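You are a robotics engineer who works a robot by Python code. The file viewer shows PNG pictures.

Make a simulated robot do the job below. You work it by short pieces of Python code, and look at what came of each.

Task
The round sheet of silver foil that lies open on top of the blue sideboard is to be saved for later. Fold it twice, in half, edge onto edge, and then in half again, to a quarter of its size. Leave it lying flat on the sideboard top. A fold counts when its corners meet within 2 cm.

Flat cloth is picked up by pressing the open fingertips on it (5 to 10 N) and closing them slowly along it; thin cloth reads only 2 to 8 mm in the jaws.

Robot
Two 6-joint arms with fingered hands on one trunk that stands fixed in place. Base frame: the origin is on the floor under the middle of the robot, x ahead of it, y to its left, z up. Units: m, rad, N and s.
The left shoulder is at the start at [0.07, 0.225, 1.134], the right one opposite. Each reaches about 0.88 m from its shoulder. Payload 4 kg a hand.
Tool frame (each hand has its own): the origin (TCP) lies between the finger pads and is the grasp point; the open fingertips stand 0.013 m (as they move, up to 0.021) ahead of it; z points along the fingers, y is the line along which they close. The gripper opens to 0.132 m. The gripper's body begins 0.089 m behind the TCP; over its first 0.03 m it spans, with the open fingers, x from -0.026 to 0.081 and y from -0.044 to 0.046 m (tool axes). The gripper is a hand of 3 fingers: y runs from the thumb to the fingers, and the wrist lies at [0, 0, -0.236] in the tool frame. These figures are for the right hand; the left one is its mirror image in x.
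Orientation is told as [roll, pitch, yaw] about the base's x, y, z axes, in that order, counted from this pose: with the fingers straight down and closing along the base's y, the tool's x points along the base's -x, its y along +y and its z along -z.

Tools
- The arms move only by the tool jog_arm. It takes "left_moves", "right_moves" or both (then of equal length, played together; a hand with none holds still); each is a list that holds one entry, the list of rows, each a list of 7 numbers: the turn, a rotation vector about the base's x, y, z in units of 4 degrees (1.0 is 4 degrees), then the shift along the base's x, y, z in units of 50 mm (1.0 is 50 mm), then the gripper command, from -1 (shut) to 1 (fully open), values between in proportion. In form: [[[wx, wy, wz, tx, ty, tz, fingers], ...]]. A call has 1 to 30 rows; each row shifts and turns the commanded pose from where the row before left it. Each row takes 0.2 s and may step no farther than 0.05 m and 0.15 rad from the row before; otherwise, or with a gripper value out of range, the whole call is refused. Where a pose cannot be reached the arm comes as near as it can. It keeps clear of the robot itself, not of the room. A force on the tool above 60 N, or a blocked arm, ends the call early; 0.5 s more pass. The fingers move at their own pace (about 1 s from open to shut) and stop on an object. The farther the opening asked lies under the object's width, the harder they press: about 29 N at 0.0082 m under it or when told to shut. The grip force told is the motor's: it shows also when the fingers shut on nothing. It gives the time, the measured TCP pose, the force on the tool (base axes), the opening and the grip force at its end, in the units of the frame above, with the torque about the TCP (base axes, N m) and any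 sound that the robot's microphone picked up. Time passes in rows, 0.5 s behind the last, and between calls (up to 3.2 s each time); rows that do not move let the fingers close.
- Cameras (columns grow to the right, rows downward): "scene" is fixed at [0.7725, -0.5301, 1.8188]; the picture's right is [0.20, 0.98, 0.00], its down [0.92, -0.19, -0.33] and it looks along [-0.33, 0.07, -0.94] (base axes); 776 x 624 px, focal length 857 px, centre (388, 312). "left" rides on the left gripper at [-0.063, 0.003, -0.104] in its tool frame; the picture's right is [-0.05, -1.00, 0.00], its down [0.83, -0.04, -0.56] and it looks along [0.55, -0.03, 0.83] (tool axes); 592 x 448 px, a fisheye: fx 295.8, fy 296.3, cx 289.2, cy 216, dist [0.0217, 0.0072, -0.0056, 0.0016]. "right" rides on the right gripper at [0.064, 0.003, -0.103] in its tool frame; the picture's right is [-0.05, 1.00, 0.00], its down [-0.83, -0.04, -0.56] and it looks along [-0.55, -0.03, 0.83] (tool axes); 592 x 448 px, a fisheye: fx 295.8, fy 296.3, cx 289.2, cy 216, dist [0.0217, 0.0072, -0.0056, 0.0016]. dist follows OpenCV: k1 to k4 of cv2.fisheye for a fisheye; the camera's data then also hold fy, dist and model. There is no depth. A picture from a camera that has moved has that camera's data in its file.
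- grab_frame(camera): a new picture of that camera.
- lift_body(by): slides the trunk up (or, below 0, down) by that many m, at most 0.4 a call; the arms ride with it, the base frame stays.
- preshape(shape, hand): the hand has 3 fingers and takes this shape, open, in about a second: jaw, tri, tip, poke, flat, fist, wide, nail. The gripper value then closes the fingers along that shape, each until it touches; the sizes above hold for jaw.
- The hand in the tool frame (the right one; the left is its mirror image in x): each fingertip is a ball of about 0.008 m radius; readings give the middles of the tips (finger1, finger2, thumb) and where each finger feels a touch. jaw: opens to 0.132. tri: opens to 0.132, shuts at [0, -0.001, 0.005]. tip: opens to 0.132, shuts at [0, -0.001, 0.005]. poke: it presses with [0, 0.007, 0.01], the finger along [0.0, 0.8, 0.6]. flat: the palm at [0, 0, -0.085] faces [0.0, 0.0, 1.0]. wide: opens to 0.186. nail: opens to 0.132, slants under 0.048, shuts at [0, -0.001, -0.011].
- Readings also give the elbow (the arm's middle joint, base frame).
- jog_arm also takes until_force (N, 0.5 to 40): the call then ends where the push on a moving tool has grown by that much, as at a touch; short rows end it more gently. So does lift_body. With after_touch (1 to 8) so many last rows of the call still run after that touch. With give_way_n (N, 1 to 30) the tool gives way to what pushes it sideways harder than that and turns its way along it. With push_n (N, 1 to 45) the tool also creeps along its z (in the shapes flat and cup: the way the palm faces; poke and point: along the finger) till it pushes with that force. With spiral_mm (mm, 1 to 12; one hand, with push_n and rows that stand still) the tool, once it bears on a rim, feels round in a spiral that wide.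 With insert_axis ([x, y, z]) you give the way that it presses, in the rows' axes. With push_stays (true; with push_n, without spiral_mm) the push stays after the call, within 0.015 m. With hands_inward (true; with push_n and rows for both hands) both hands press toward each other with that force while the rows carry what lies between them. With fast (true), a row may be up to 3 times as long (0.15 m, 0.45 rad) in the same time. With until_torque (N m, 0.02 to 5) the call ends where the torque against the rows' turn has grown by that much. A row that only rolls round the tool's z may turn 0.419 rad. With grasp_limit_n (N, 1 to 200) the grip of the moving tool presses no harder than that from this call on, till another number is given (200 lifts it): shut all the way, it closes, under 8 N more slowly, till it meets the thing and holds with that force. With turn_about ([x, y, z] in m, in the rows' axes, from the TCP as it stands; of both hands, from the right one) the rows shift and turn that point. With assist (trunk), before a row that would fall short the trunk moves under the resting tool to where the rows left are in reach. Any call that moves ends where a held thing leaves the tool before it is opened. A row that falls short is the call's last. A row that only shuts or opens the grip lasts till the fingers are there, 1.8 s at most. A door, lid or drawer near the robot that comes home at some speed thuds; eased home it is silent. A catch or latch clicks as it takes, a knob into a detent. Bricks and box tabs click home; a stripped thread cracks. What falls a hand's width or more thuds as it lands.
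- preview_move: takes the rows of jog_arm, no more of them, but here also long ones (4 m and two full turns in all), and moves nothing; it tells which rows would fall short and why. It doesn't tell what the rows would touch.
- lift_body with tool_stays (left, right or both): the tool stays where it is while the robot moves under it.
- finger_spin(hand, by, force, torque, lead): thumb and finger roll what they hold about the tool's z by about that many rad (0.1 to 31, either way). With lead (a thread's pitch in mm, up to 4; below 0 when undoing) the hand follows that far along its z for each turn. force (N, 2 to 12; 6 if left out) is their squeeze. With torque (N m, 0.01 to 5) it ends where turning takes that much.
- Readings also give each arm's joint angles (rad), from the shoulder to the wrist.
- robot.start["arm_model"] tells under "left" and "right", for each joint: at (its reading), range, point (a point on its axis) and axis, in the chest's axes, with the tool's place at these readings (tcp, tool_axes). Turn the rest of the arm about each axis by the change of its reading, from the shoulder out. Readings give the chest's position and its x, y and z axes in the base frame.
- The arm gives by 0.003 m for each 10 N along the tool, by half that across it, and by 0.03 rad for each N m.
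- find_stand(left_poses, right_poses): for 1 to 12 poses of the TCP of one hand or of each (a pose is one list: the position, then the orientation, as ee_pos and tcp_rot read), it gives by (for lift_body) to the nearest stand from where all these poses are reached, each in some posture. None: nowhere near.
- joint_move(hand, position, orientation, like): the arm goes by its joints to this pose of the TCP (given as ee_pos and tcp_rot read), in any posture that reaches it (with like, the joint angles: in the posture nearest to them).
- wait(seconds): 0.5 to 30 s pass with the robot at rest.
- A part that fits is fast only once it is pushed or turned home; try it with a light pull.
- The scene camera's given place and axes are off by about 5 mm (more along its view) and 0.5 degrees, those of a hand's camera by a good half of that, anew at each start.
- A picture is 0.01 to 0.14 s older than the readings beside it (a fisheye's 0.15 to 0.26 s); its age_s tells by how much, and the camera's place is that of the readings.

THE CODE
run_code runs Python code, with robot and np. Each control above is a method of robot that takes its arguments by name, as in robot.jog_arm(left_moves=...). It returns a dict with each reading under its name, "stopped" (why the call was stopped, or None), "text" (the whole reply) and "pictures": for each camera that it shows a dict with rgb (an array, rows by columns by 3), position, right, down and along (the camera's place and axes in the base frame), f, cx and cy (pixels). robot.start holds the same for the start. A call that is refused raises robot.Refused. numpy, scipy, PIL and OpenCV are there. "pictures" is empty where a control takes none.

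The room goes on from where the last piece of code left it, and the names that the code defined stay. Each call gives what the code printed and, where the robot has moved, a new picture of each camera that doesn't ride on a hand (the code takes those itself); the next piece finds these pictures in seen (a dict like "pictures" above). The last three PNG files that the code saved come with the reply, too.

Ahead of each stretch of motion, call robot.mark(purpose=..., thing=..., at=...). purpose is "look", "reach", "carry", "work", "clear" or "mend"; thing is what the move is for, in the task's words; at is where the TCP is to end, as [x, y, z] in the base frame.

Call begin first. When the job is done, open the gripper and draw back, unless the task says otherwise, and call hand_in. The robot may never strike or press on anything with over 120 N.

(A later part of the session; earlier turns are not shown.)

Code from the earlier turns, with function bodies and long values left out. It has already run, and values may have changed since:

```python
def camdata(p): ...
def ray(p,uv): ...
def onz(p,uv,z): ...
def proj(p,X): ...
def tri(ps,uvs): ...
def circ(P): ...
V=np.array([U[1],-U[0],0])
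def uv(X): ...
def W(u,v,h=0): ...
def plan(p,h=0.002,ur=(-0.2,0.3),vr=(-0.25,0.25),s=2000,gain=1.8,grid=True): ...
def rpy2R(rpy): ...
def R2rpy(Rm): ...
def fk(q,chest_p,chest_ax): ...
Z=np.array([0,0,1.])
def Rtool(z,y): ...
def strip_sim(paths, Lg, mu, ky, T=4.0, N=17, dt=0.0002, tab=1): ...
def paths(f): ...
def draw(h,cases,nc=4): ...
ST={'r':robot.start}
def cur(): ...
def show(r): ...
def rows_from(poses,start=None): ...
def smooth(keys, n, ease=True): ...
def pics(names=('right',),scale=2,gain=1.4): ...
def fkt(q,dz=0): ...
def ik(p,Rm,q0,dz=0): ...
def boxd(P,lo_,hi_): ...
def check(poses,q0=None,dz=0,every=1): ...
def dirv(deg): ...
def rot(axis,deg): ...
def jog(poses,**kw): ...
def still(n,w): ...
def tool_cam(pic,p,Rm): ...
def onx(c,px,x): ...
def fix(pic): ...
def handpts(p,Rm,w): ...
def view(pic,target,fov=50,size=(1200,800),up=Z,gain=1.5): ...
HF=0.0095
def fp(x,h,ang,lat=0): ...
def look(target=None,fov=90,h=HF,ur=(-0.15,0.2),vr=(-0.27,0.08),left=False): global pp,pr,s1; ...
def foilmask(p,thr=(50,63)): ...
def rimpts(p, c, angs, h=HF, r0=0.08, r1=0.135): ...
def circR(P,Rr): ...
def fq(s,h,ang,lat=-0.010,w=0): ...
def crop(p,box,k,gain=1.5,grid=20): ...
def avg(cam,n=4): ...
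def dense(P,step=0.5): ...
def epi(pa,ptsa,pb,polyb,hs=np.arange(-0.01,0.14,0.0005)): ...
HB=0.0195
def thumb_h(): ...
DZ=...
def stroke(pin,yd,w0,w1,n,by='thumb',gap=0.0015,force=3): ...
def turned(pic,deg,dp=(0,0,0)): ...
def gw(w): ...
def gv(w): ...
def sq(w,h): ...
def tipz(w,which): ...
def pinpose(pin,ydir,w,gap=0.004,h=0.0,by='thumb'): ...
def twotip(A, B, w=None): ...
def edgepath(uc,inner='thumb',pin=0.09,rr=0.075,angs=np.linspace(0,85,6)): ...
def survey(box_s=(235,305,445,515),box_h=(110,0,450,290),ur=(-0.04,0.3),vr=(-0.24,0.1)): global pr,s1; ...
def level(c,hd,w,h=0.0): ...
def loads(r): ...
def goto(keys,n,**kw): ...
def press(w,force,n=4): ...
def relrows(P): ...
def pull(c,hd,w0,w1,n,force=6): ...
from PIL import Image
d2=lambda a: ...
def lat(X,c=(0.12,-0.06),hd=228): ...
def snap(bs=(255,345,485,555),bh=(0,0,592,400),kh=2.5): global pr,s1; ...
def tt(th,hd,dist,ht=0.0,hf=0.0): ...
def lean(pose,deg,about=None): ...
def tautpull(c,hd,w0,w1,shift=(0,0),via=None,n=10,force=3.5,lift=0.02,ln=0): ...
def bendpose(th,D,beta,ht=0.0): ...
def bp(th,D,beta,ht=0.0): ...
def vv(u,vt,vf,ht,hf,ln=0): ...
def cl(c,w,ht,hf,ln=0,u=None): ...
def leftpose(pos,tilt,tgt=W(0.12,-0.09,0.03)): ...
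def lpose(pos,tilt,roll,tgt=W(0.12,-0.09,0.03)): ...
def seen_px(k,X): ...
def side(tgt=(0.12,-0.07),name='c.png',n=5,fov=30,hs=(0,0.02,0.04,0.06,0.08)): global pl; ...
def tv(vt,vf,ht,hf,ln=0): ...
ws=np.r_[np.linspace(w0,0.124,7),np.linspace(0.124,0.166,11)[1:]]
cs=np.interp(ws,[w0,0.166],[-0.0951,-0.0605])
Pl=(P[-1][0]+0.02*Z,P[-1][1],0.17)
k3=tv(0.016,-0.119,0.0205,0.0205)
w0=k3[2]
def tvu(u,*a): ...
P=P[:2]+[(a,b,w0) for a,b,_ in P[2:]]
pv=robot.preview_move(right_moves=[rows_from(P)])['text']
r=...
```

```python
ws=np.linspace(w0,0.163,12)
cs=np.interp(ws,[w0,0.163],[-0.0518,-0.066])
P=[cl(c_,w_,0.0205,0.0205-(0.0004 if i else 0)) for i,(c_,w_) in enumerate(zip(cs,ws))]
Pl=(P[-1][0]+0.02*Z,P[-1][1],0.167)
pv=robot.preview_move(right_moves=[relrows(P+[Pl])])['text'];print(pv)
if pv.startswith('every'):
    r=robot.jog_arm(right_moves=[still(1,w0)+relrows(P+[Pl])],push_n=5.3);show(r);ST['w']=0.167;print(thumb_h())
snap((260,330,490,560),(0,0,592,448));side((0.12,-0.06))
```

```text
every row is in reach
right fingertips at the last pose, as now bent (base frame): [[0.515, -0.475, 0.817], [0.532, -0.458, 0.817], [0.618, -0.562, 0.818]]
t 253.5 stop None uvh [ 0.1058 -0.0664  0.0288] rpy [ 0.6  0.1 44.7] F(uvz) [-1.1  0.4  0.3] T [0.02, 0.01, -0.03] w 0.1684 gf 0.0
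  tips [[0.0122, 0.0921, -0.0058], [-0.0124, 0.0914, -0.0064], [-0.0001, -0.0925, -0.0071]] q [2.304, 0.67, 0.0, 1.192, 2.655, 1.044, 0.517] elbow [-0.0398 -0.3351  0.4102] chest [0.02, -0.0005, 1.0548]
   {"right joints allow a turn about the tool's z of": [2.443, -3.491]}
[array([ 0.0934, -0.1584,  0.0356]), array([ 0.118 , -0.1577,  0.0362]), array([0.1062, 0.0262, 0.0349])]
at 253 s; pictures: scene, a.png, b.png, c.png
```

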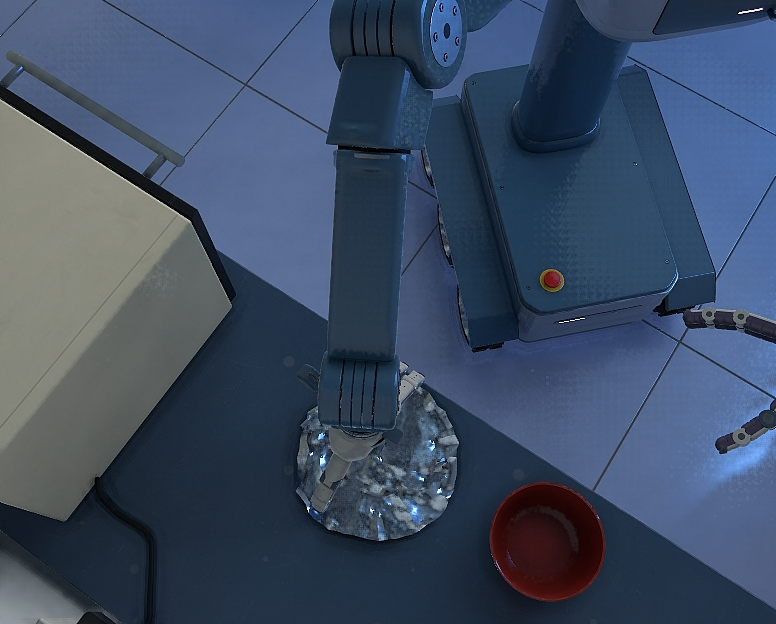

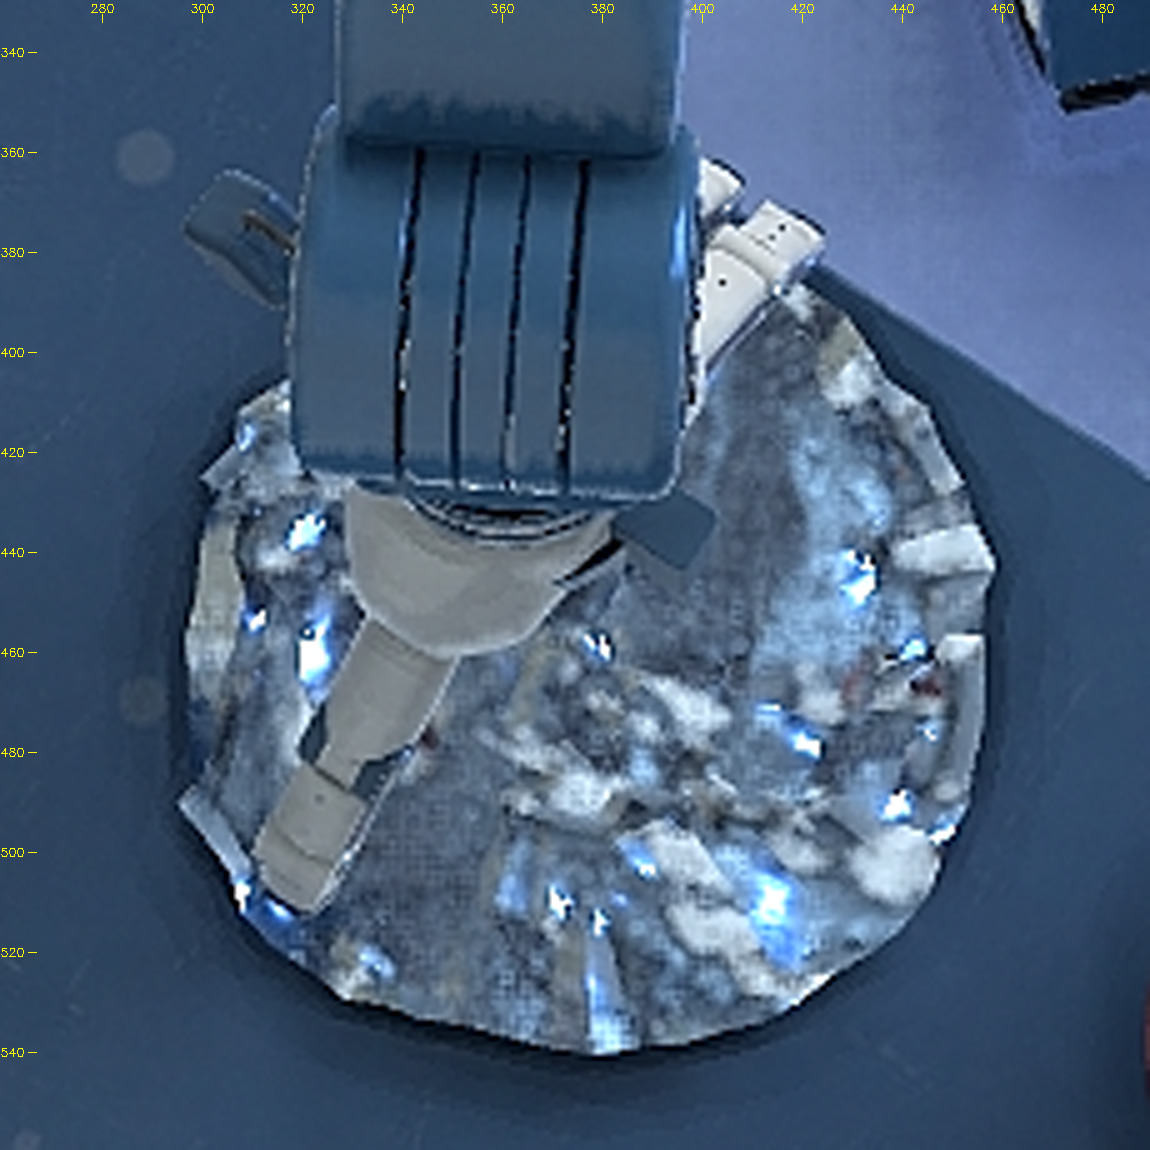

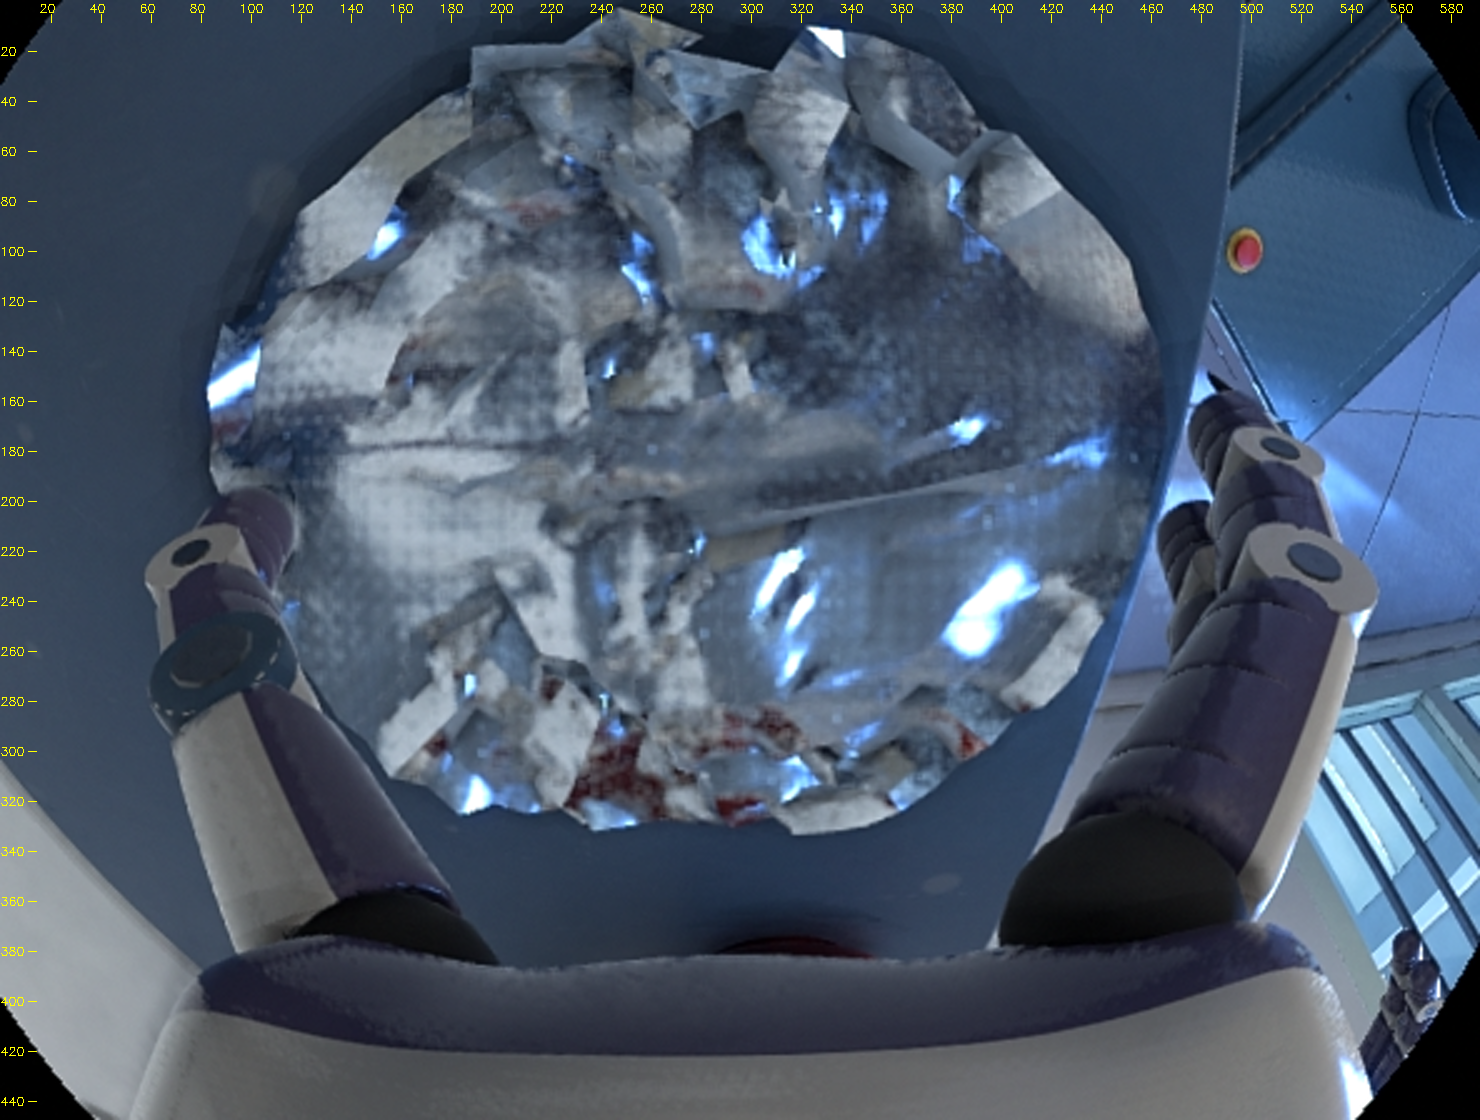

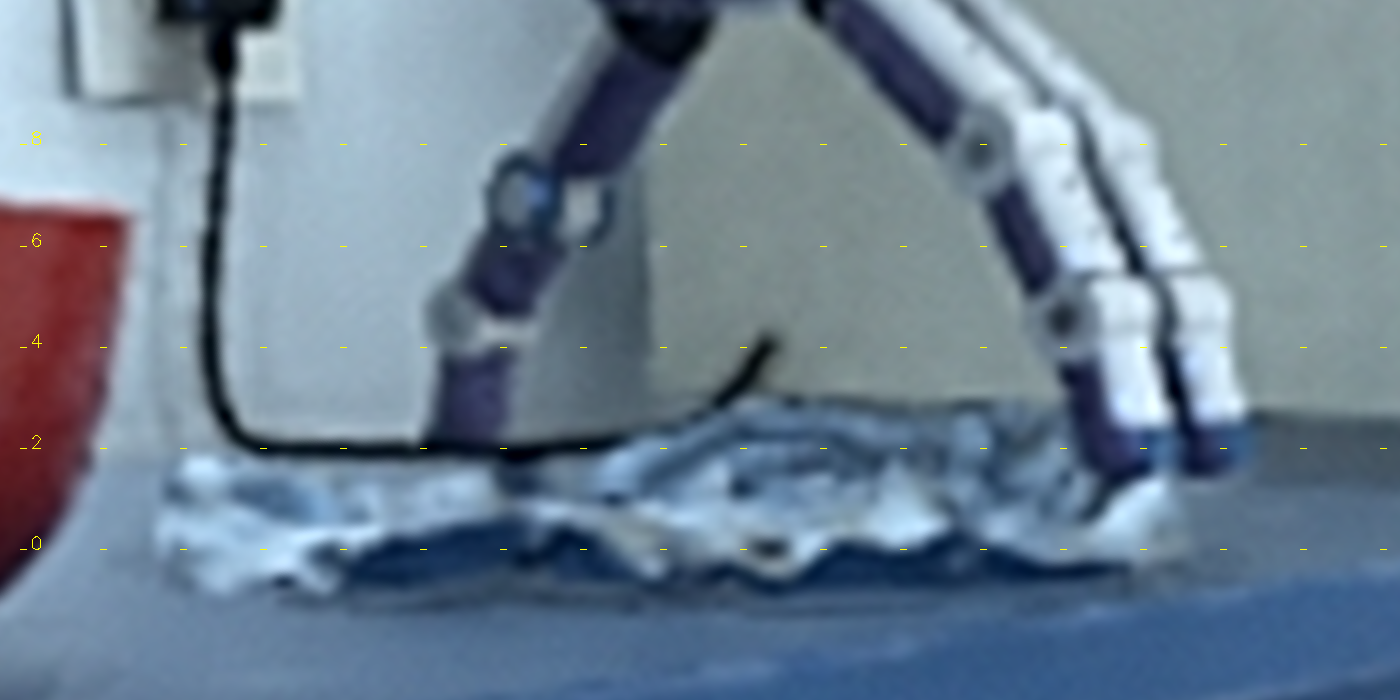

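```python
s1=avg('scene',3);pr=fix(avg('right',3))
Image.fromarray(np.hstack([plan(s1,h=HF+0.004,ur=(-0.02,0.28),vr=(-0.21,0.07),s=2600,gain=1.6),plan(pr,h=HF+0.004,ur=(-0.02,0.28),vr=(-0.21,0.07),s=2600,gain=1.3)])).save('c.png')
px=[(420,387),(431,395),(445,411),(458,442),(456,475),(449,500),(440,516),(418,531),(395,539),(378,541),(350,534),(329,530),(308,512),(295,490),(297,460),(300,425),(308,412)]
Q=uv(onz(s1,px,0.79+HF+0.004));print(np.round(Q[:,:2],3).tolist());print(circ(Q[:,:2]))
def tilted(u,v,h,beta,w):
    b=np.radians(beta);return (W(u,v,h),Rtool(-Z*np.cos(b)+V*np.sin(b),-V*np.cos(b)-Z*np.sin(b)),w)
T=[tilted(0.12,-0.15,0.03,b,0.1) for b in (0,20)]+[tilted(0.12,-0.2,0.0,b,0.05) for b in (40,55,70,80,90)]+[tilted(0.12,v,h,b,0) for v,h,b in [(-0.18,0.05,65),(-0.15,0.12,45),(-0.12,0.2,25),(-0.12,0.15,45),(-0.12,0.1,60),(-0.14,0.045,72)]]
q=check(T,dz=DZ)
```

```text
[[0.125, -0.153], [0.142, -0.152], [0.166, -0.144], [0.2, -0.121], [0.219, -0.087], [0.227, -0.058], [0.228, -0.037], [0.216, -0.008], [0.199, 0.014], [0.184, 0.027], [0.153, 0.038], [0.13, 0.048], [0.099, 0.045], [0.071, 0.033], [0.053, 0.003], [0.031, -0.033], [0.03, -0.052]]
(array([ 0.1279, -0.0532,  0.099 ]), 0.0023)
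0 [ 0.12 -0.15  0.03] [2.54 0.71 1.63 2.4  0.91 0.84] err 0.0 0.0 elb [-0.06 -0.34  0.44] wr [ 0.12 -0.15  0.27] oven 0.211
1 [ 0.12 -0.15  0.03] [2.67 0.77 1.96 1.68 0.75 1.49] err 0.0 0.0 elb [-0.1  -0.35  0.45] wr [ 0.12 -0.23  0.25] oven 0.221
2 [ 0.12 -0.2   0.  ] [2.54 0.63 2.32 0.82 0.92 2.5 ] err 0.0 0.0 elb [-0.04 -0.35  0.46] wr [ 0.12 -0.35  0.18] oven 0.258
3 [ 0.12 -0.2   0.  ] [2.34 0.42 2.38 0.6  1.19 2.93] err 0.0 0.0 elb [ 0.04 -0.35  0.44] wr [ 0.12 -0.39  0.14] oven 0.289
4 [ 0.12 -0.2   0.  ] [2.18 0.45 2.39 0.42 1.53 3.  ] err 0.0124 0.077 elb [ 0.05 -0.33  0.4 ] wr [ 0.1  -0.41  0.1 ] oven 0.281
5 [ 0.12 -0.2   0.  ] [2.05 0.48 2.36 0.29 1.75 3.  ] err 0.0198 0.133 elb [ 0.05 -0.31  0.36] wr [ 0.08 -0.42  0.06] oven 0.263
6 [ 0.12 -0.2   0.  ] [1.91 0.48 2.29 0.21 1.96 3.  ] err 0.0245 0.182 elb [ 0.06 -0.3   0.32] wr [ 0.07 -0.42  0.03] oven 0.256
7 [ 0.12 -0.18  0.05] [2.4  0.43 2.41 0.57 1.36 2.9 ] err 0.0 0.0 elb [ 0.03 -0.35  0.45] wr [ 0.12 -0.39  0.15] oven 0.283
8 [ 0.12 -0.15  0.12] [2.89 0.75 2.25 1.1  0.98 2.02] err 0.0 0.0 elb [-0.12 -0.39  0.48] wr [ 0.12 -0.32  0.29] oven 0.261
9 [ 0.12 -0.12  0.2 ] [2.97 0.65 1.8  2.02 0.97 1.14] err 0.0003 0.002 elb [-0.11 -0.41  0.51] wr [ 0.12 -0.22  0.41] oven 0.25
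10 [ 0.12 -0.12  0.15] [2.93 0.76 2.14 1.21 0.95 1.85] err 0.0 0.0 elb [-0.13 -0.39  0.48] wr [ 0.12 -0.29  0.32] oven 0.254
11 [ 0.12 -0.12  0.1 ] [2.67 0.73 2.27 0.66 1.16 2.39] err 0.0 0.0 elb [-0.08 -0.36  0.46] wr [ 0.12 -0.32  0.22] oven 0.245
12 [ 0.12  -0.14   0.045] [2.29 0.5  2.28 0.46 1.46 2.89] err 0.0 0.0 elb [ 0.03 -0.33  0.42] wr [ 0.12 -0.36  0.12] oven 0.268
at 253 s; pictures: c.png
```

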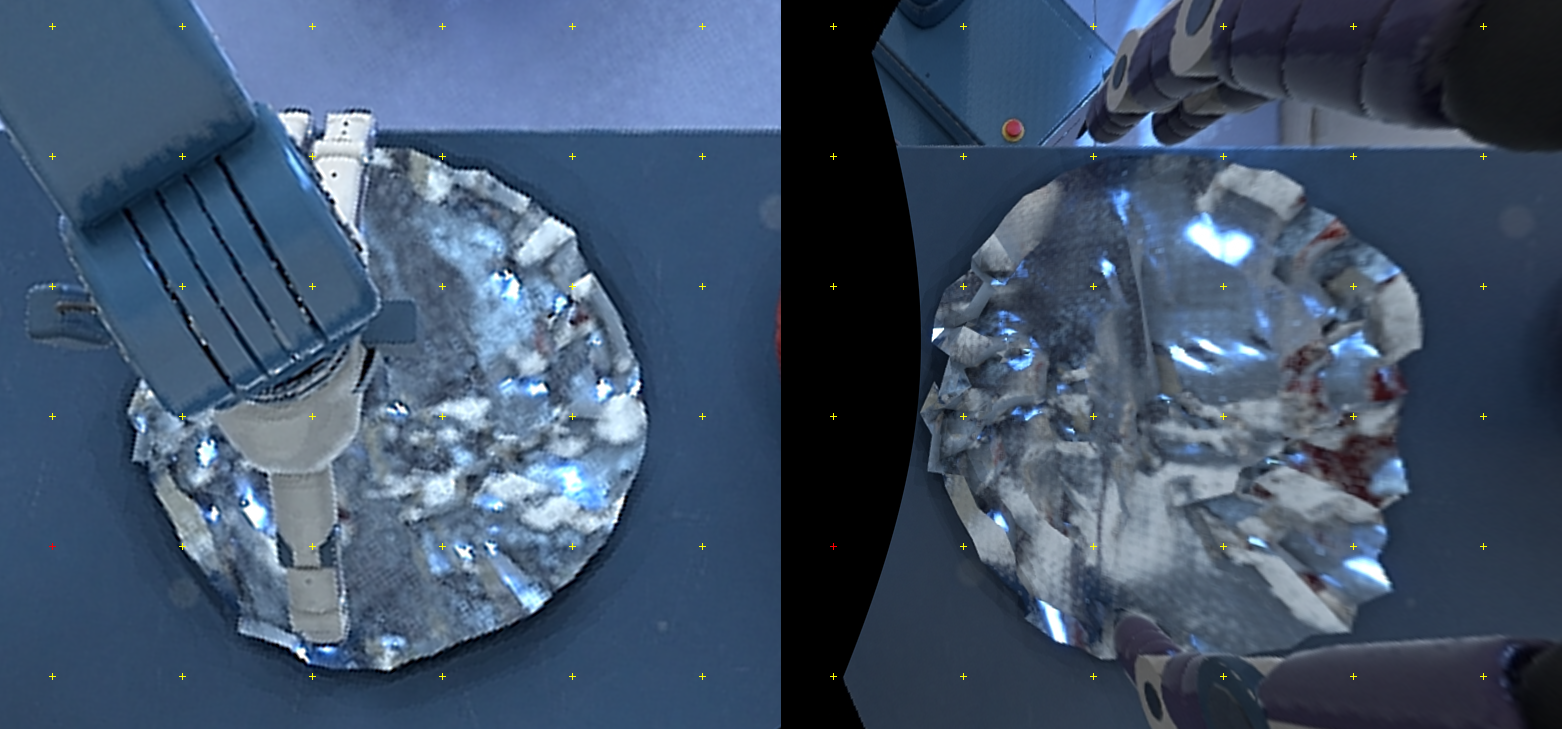

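```python
for ln_ in (0,3,-3):
    check([lean(level((0.127,-0.054),270,0.148),ln_)],dz=DZ)
robot.mark(purpose='mend',thing='wavy ends of the silver foil',at=list(level((0.124,-0.064),270,0.176)[0]))
r=tautpull((0.127,-0.055),270,0.147,0.177,shift=(-0.003,-0.010),via=[(W(0.112,-0.063,0.055),Rtool(-Z,dirv(198)),0.158),(W(0.122,-0.058,0.06),Rtool(-Z,dirv(245)),0.139)],n=14,force=4.5,ln=0)
snap((260,320,490,550),(0,0,592,400));side((0.12,-0.06))
```

```text
0 [ 0.127  -0.054   0.0192] [ 2.21  0.6   1.1   2.74  1.04 -1.08] err 0.0 0.0 elb [ 0.   -0.31  0.39] wr [ 0.13 -0.05  0.26] oven 0.209
0 [ 0.127  -0.0542  0.0192] [ 2.26  0.61  1.18  2.66  0.97 -1.02] err 0.0 0.0 elb [-0.   -0.32  0.4 ] wr [ 0.13 -0.07  0.26] oven 0.21
0 [ 0.127  -0.0538  0.0192] [ 2.16  0.59  1.01  2.81  1.13 -1.13] err 0.0 0.0 elb [ 0.01 -0.31  0.38] wr [ 0.13 -0.04  0.26] oven 0.209
t 257.4 stop None uvh [ 0.1288 -0.0562  0.0216] rpy [  0.7  -0.2 134.5] F(uvz) [-0.4 -0.1  0. ] T [0.02, -0.01, -0.01] w 0.1456 gf 0.1
  tips [[0.0118, 0.0816, 0.001], [-0.0114, 0.0805, 0.0012], [0.0, -0.0819, 0.0001]] q [2.211, 0.602, 0.0, 1.094, 2.742, 1.052, -1.077] elbow [-0.0077 -0.3296  0.3979] chest [0.0204, -0.0006, 1.0548]
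   {"right joints allow a turn about the tool's z of": [4.014, -1.745]}
[array([ 0.0472, -0.0446,  0.0215]), array([ 0.0483, -0.0678,  0.0214]), array([ 0.2107, -0.056 ,  0.0205])] [ 0.   -0.13  0.13  0.02]
t 260.0 stop None uvh [ 0.1258 -0.0645  0.0218] rpy [  0.6  -0.1 134.5] F(uvz) [-0.1  1.6 -0.4] T [-0.04, 0.0, 0.02] w 0.1807 gf 0.0
  tips [[0.0116, 0.0991, -0.0099], [-0.0113, 0.097, -0.0094], [0.0002, -0.1001, -0.0139]] q [2.255, 0.618, 0.0, 1.166, 2.7, 1.026, -1.044] elbow [-0.0166 -0.3334  0.4067] chest [0.0199, -0.0003, 1.0547]
   {"right joints allow a turn about the tool's z of": [4.014, -1.92]}
[array([ 0.0268, -0.0532,  0.0328]), array([ 0.0289, -0.0761,  0.0323]), array([ 0.226 , -0.0641,  0.0346])]
at 260 s; pictures: scene, a.png, b.png, c.png
```

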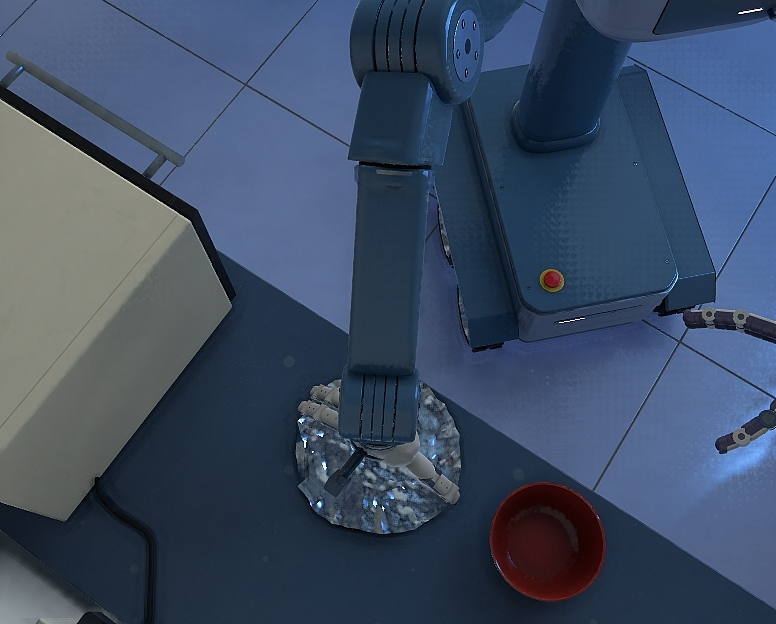

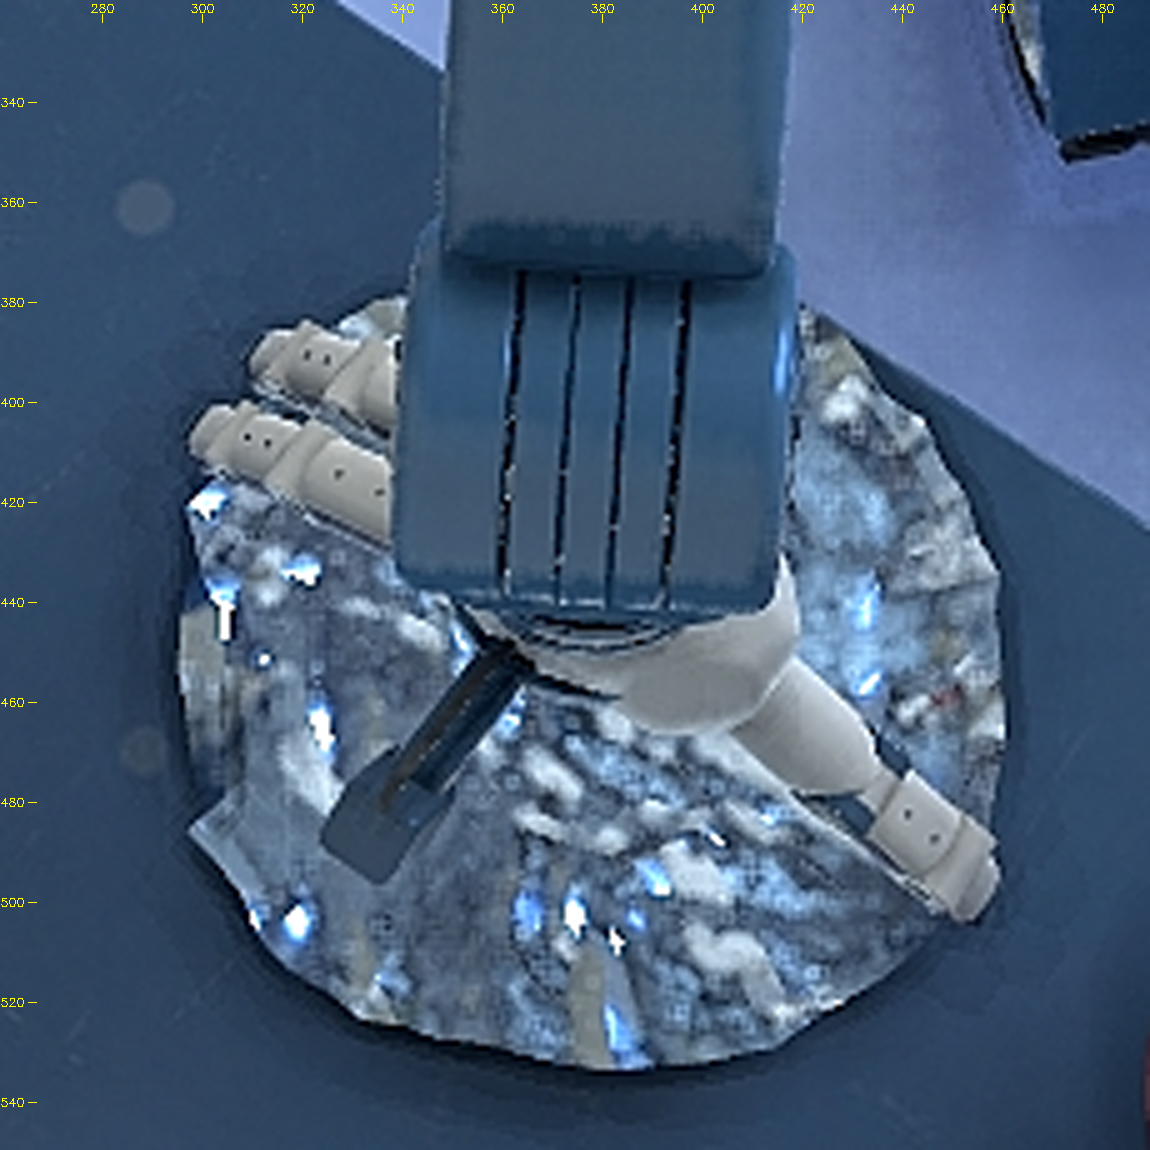

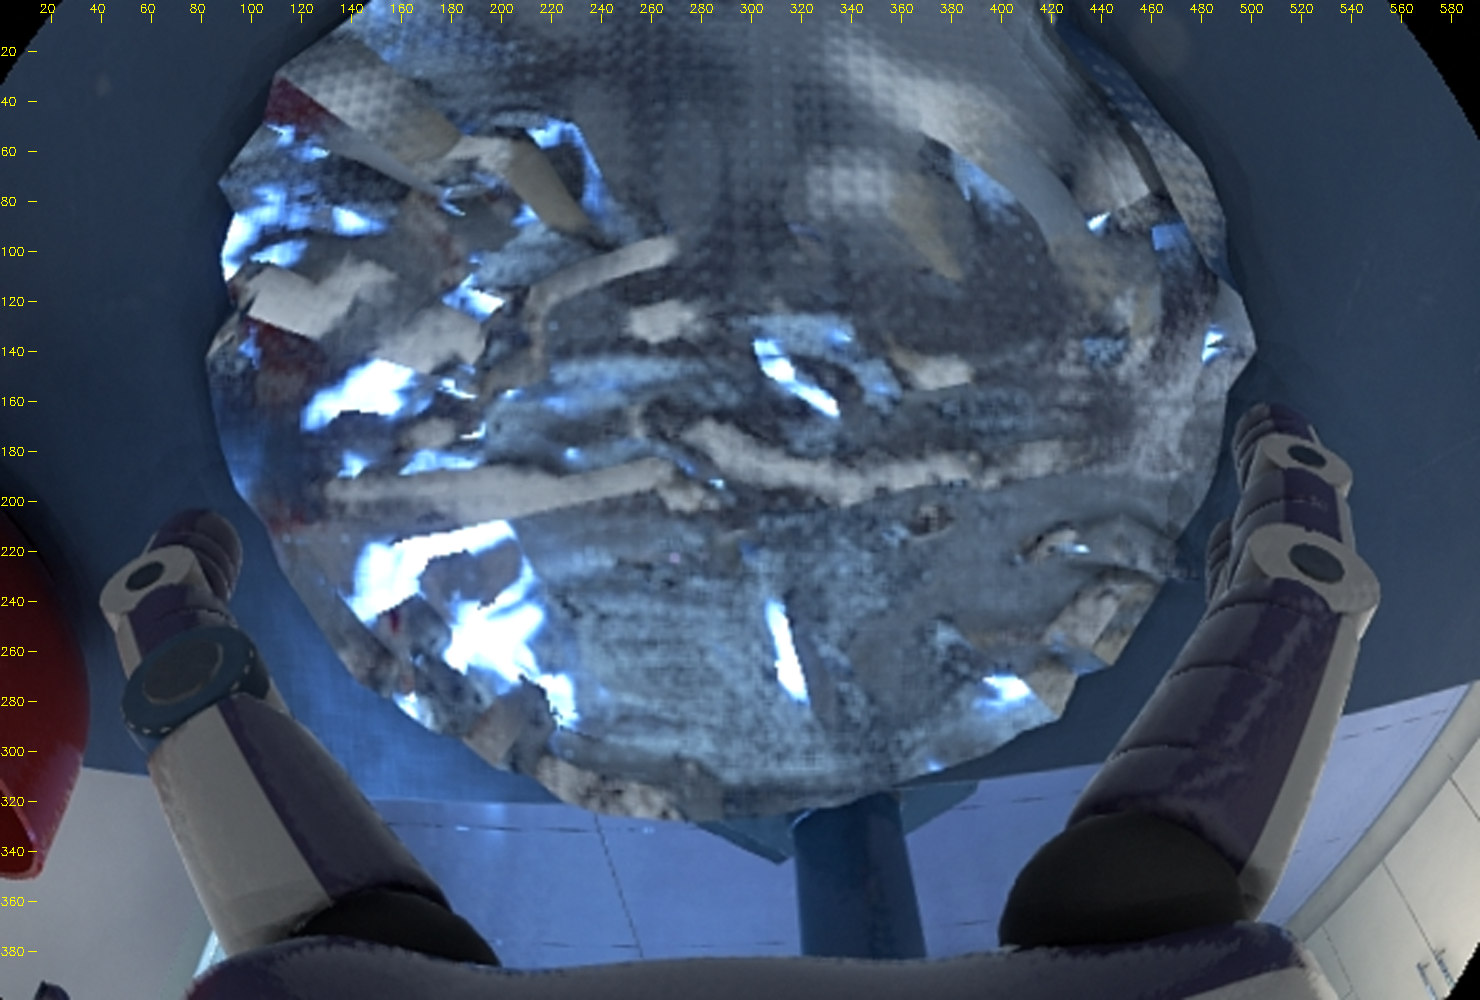

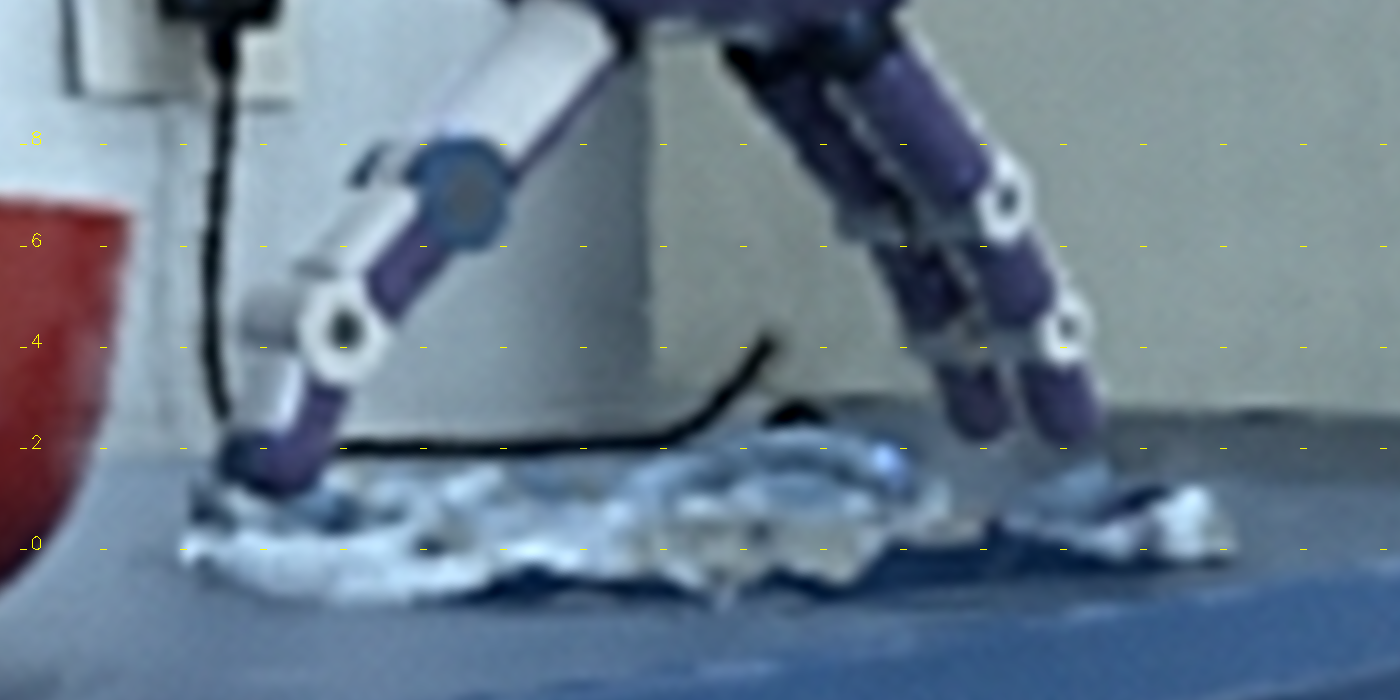

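```python
s1=avg('scene',3);pr=fix(avg('right',3))
Image.fromarray(np.hstack([plan(s1,h=HF+0.004,ur=(-0.02,0.28),vr=(-0.21,0.07),s=2600,gain=1.6),plan(pr,h=HF+0.004,ur=(-0.02,0.28),vr=(-0.21,0.07),s=2600,gain=1.3)])).save('c.png')
px=[(421,381),(431,389),(444,404),(459,435),(461,466),(446,503),(430,519),(414,530),(390,533),(372,532),(350,528),(331,523),(311,506),(298,486),(296,455),(297,420),(322,386),(338,379)]
Q=uv(onz(s1,px,0.79+HF+0.004));print(np.round(Q[:,:2],3).tolist());print(circ(Q[:,:2]))
print('edge in scene',uv(onz(s1,[(330,323),(470,414)],0.79+0.0105)))
def fb(f,D,beta,hf=0.0,w=None):
    # fingers pin at f (u,v), thumb D away toward the front, beta degrees below level
    b=np.radians(beta);Bf=W(f[0],f[1],HB+hf);At=Bf+D*(np.cos(b)*dirv(180)-np.sin(b)*Z)
    p,Rm,w_=twotip(At,Bf);return (p,Rm,w_ if w is None else w)
def tl(u,v,h,beta,w):
    b=np.radians(beta);return (W(u,v,h),Rtool(-Z*np.cos(b)+V*np.sin(b),V*np.cos(b)+Z*np.sin(b)),w)
T=[level((0.125,-0.06),315,0.12,0.03),fb((0.125,0.021),0.133,-4),fb((0.125,-0.08),0.133,-4),fb((0.125,-0.08),0.133,20),fb((0.125,-0.08),0.133,44)]+[tl(0.125,-0.2,-0.015,b,0.05) for b in (55,70,80,90,100)]+[tl(0.125,v,h,b,0) for v,h,b in [(-0.18,0.05,80),(-0.15,0.12,55),(-0.12,0.2,30),(-0.12,0.15,45),(-0.12,0.1,60),(-0.14,0.045,75)]]
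q=check(T,dz=DZ)
```

```text
[[0.122, -0.16], [0.138, -0.158], [0.161, -0.151], [0.196, -0.129], [0.218, -0.099], [0.226, -0.053], [0.221, -0.027], [0.212, -0.007], [0.191, 0.012], [0.173, 0.022], [0.149, 0.032], [0.128, 0.04], [0.098, 0.037], [0.072, 0.027], [0.048, -0.001], [0.024, -0.036], [0.025, -0.087], [0.036, -0.105]]
(array([ 0.1243, -0.0599,  0.1   ]), 0.0023)
edge in scene [[-0.0141 -0.1599  0.0105]
 [ 0.1934 -0.1589  0.0105]]
0 [ 0.125  -0.06    0.0538] [ 2.31  0.62  1.15  2.69  1.08 -1.83] err 0.0 0.0 elb [-0.01 -0.32  0.41] wr [ 0.13 -0.06  0.29] oven 0.214
1 [ 0.125  -0.0451  0.0284] [ 2.14  0.6   0.94  2.84  1.18 -2.74] err 0.0 0.0 elb [ 0.01 -0.31  0.38] wr [ 0.12 -0.03  0.26] oven 0.207
2 [ 0.125  -0.1461  0.0284] [ 2.48  0.68  1.54  2.53  0.96 -2.41] err 0.0 0.0 elb [-0.05 -0.34  0.44] wr [ 0.12 -0.13  0.26] oven 0.213
3 [ 0.125  -0.144   0.0008] [ 2.57  0.73  1.93  1.63  0.66 -1.57] err 0.0 0.0 elb [-0.07 -0.34  0.44] wr [ 0.12 -0.23  0.22] oven 0.221
4 [ 0.125  -0.1309 -0.0236] [ 2.38  0.64  2.11  0.7   0.87 -0.62] err 0.0 0.0 elb [-0.02 -0.33  0.43] wr [ 0.12 -0.3   0.14] oven 0.236
5 [ 0.125 -0.2   -0.015] [ 2.28  0.36  2.35  0.59  1.18 -0.14] err 0.0 0.0 elb [ 0.07 -0.35  0.43] wr [ 0.12 -0.39  0.12] oven 0.294
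6 [ 0.125 -0.2   -0.015] [2.05 0.17 2.31 0.63 1.49 0.11] err 0.0 0.0 elb [ 0.14 -0.36  0.38] wr [ 0.12 -0.42  0.07] oven 0.299
7 [ 0.125 -0.2   -0.015] [1.91 0.09 2.24 0.7  1.68 0.2 ] err 0.0 0.0 elb [ 0.17 -0.37  0.33] wr [ 0.12 -0.43  0.03] oven 0.302
8 [ 0.125 -0.2   -0.015] [1.77 0.07 2.13 0.77 1.86 0.25] err 0.0 0.0 elb [ 0.18 -0.37  0.29] wr [ 0.12 -0.44 -0.02] oven 0.303
9 [ 0.125 -0.2   -0.015] [1.65 0.06 2.   0.82 2.01 0.27] err 0.0006 0.007 elb [ 0.18 -0.37  0.25] wr [ 0.13 -0.43 -0.05] oven 0.304
10 [ 0.125 -0.18   0.05 ] [2.15 0.23 2.34 0.61 1.65 0.02] err 0.0 0.0 elb [ 0.11 -0.36  0.4 ] wr [ 0.12 -0.41  0.09] oven 0.291
11 [ 0.125 -0.15   0.12 ] [ 2.8   0.66  2.33  0.85  1.08 -0.82] err 0.0 0.0 elb [-0.09 -0.38  0.49] wr [ 0.12 -0.34  0.26] oven 0.271
12 [ 0.125 -0.12   0.2  ] [ 2.97  0.62  1.86  1.91  0.92 -1.87] err 0.0025 0.012 elb [-0.11 -0.42  0.51] wr [ 0.13 -0.24  0.4 ] oven 0.257
13 [ 0.125 -0.12   0.15 ] [ 2.92  0.72  2.13  1.23  0.92 -1.27] err 0.0 0.0 elb [-0.12 -0.4   0.49] wr [ 0.12 -0.29  0.32] oven 0.259
14 [ 0.125 -0.12   0.1  ] [ 2.66  0.69  2.26  0.68  1.14 -0.71] err 0.0 0.0 elb [-0.07 -0.36  0.47] wr [ 0.12 -0.32  0.22] oven 0.253
15 [ 0.125 -0.14   0.045] [ 2.23  0.43  2.26  0.48  1.5  -0.19] err 0.0 0.0 elb [ 0.05 -0.34  0.41] wr [ 0.12 -0.37  0.11] oven 0.273
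at 260 s; pictures: c.png
```

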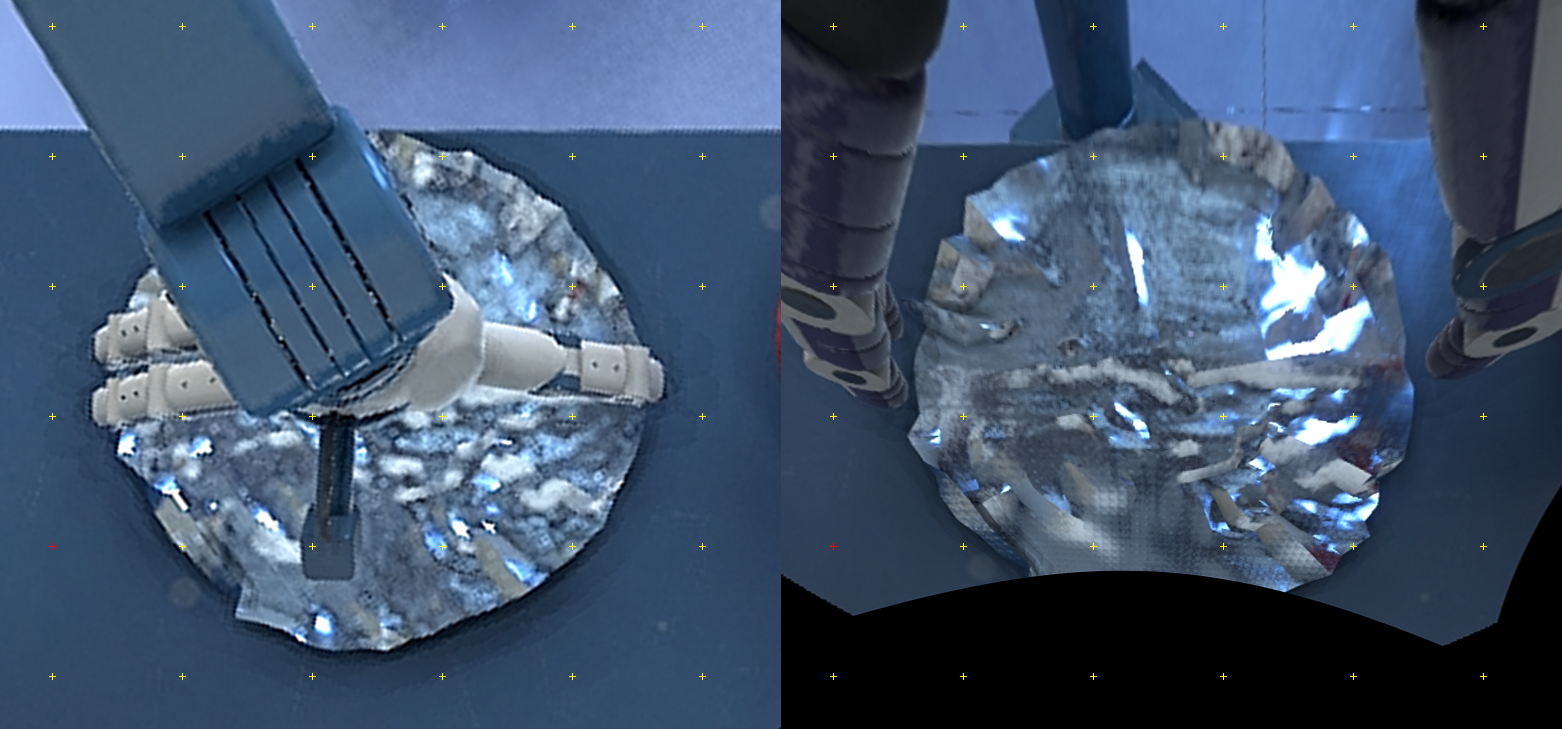

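```python
D=0.135;WB=fb((0,0),D,0)[2];f0=np.array([0.123,0.020]);f1=f0+np.array([0.003,-0.0985])
ss=np.linspace(0,1,9);ss=0.5*ss+0.25*(1-np.cos(np.pi*ss))
S=[lean(fb(f0+(f1-f0)*s,D,-3,0.0008*max(0,1-2*s),WB),-4*max(0,1-2*s)) for s in ss]
keys=[(W(0.125,-0.063,0.055),Rtool(-Z,dirv(285)),0.16),(W(0.124,-0.058,0.06),Rtool(-Z,dirv(335)),WB-0.006),lean(fb(f0,D,-3,0.025,WB-0.006),-4)]
p0,R0_=cur();A=smooth([(p0,R0_,ST['w'])]+keys,14,ease=False)+[lean(fb(f0,D,-3,0.014,WB),-4),lean(fb(f0,D,-3,0.006,WB),-4),lean(fb(f0,D,-3,0.0018,WB),-4)]
pv=robot.preview_move(right_moves=[rows_from(A+S[1:])])['text'];print(pv)
if pv.startswith('every'):
    robot.mark(purpose='reach',thing='far rim of the silver foil',at=list(S[0][0]))
    r=jog(A);ST['w']=WB;print(thumb_h(),np.round(loads(r),2))
    if abs(r['right_width']-WB)<0.006:
        robot.mark(purpose='work',thing='slide the silver foil half over the front edge',at=list(S[-1][0]))
        r=robot.jog_arm(right_moves=[still(3,WB)+relrows(S)],push_n=2.4);show(r);print(thumb_h(),np.round(loads(r),2))
    robot.grab_frame(camera='right')
    snap((290,270,520,500),(0,0,592,400))
    Image.fromarray(np.hstack([plan(s1,h=HF+0.002,ur=(-0.02,0.28),vr=(-0.31,-0.03),s=2600,gain=1.6),plan(pr,h=HF+0.002,ur=(-0.02,0.28),vr=(-0.31,-0.03),s=2600,gain=1.3)])).save('c.png')
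```

```text
every row is in reach
right fingertips at the last pose, as now bent (base frame): [[0.606, -0.506, 0.824], [0.588, -0.522, 0.824], [0.457, -0.373, 0.836]]
t 263.8 stop None uvh [ 0.1241 -0.0468  0.0308] rpy [  -2.6   -4.1 -135.2] F(uvz) [ 0.4 -0.   0. ] T [0.01, -0.02, -0.01] w 0.1156 gf 0.0
  tips [[0.0117, 0.0655, 0.0056], [-0.0118, 0.067, 0.0046], [0.0003, -0.0679, 0.004]] q [2.138, 0.567, 0.0, 0.948, 2.777, 1.189, -2.688] elbow [ 0.0051 -0.3276  0.385 ] chest [0.0204, -0.0006, 1.0548]
   {"right joints allow a turn about the tool's z of": [5.585, -0.175]}
[array([0.1355, 0.0184, 0.0215]), array([0.1121, 0.02  , 0.024 ]), array([ 0.1241, -0.1148,  0.0298])] [ 0.    0.05 -0.05 -0.01]
t 266.5 stop None uvh [ 0.1268 -0.1466  0.027 ] rpy [  -2.2    0.  -135.2] F(uvz) [0.  0.3 2.4] T [-0.09, -0.07, -0.01] w 0.1174 gf 0.0
  tips [[0.0115, 0.0657, 0.0056], [-0.0118, 0.067, 0.0046], [0.0003, -0.0679, 0.004]] q [2.487, 0.681, 0.0, 1.559, 2.501, 0.935, -2.384] elbow [-0.067  -0.3533  0.4462] chest [0.0202, -0.0005, 1.0548]
   {"right joints allow a turn about the tool's z of": [5.411, -0.524]}
[array([ 0.1386, -0.0812,  0.0188]), array([ 0.1153, -0.0798,  0.0198]), array([ 0.1269, -0.2146,  0.0257])] [ 2.4   2.04  0.36 -0.11]
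at 267 s; pictures: scene, a.png, b.png, c.png
```

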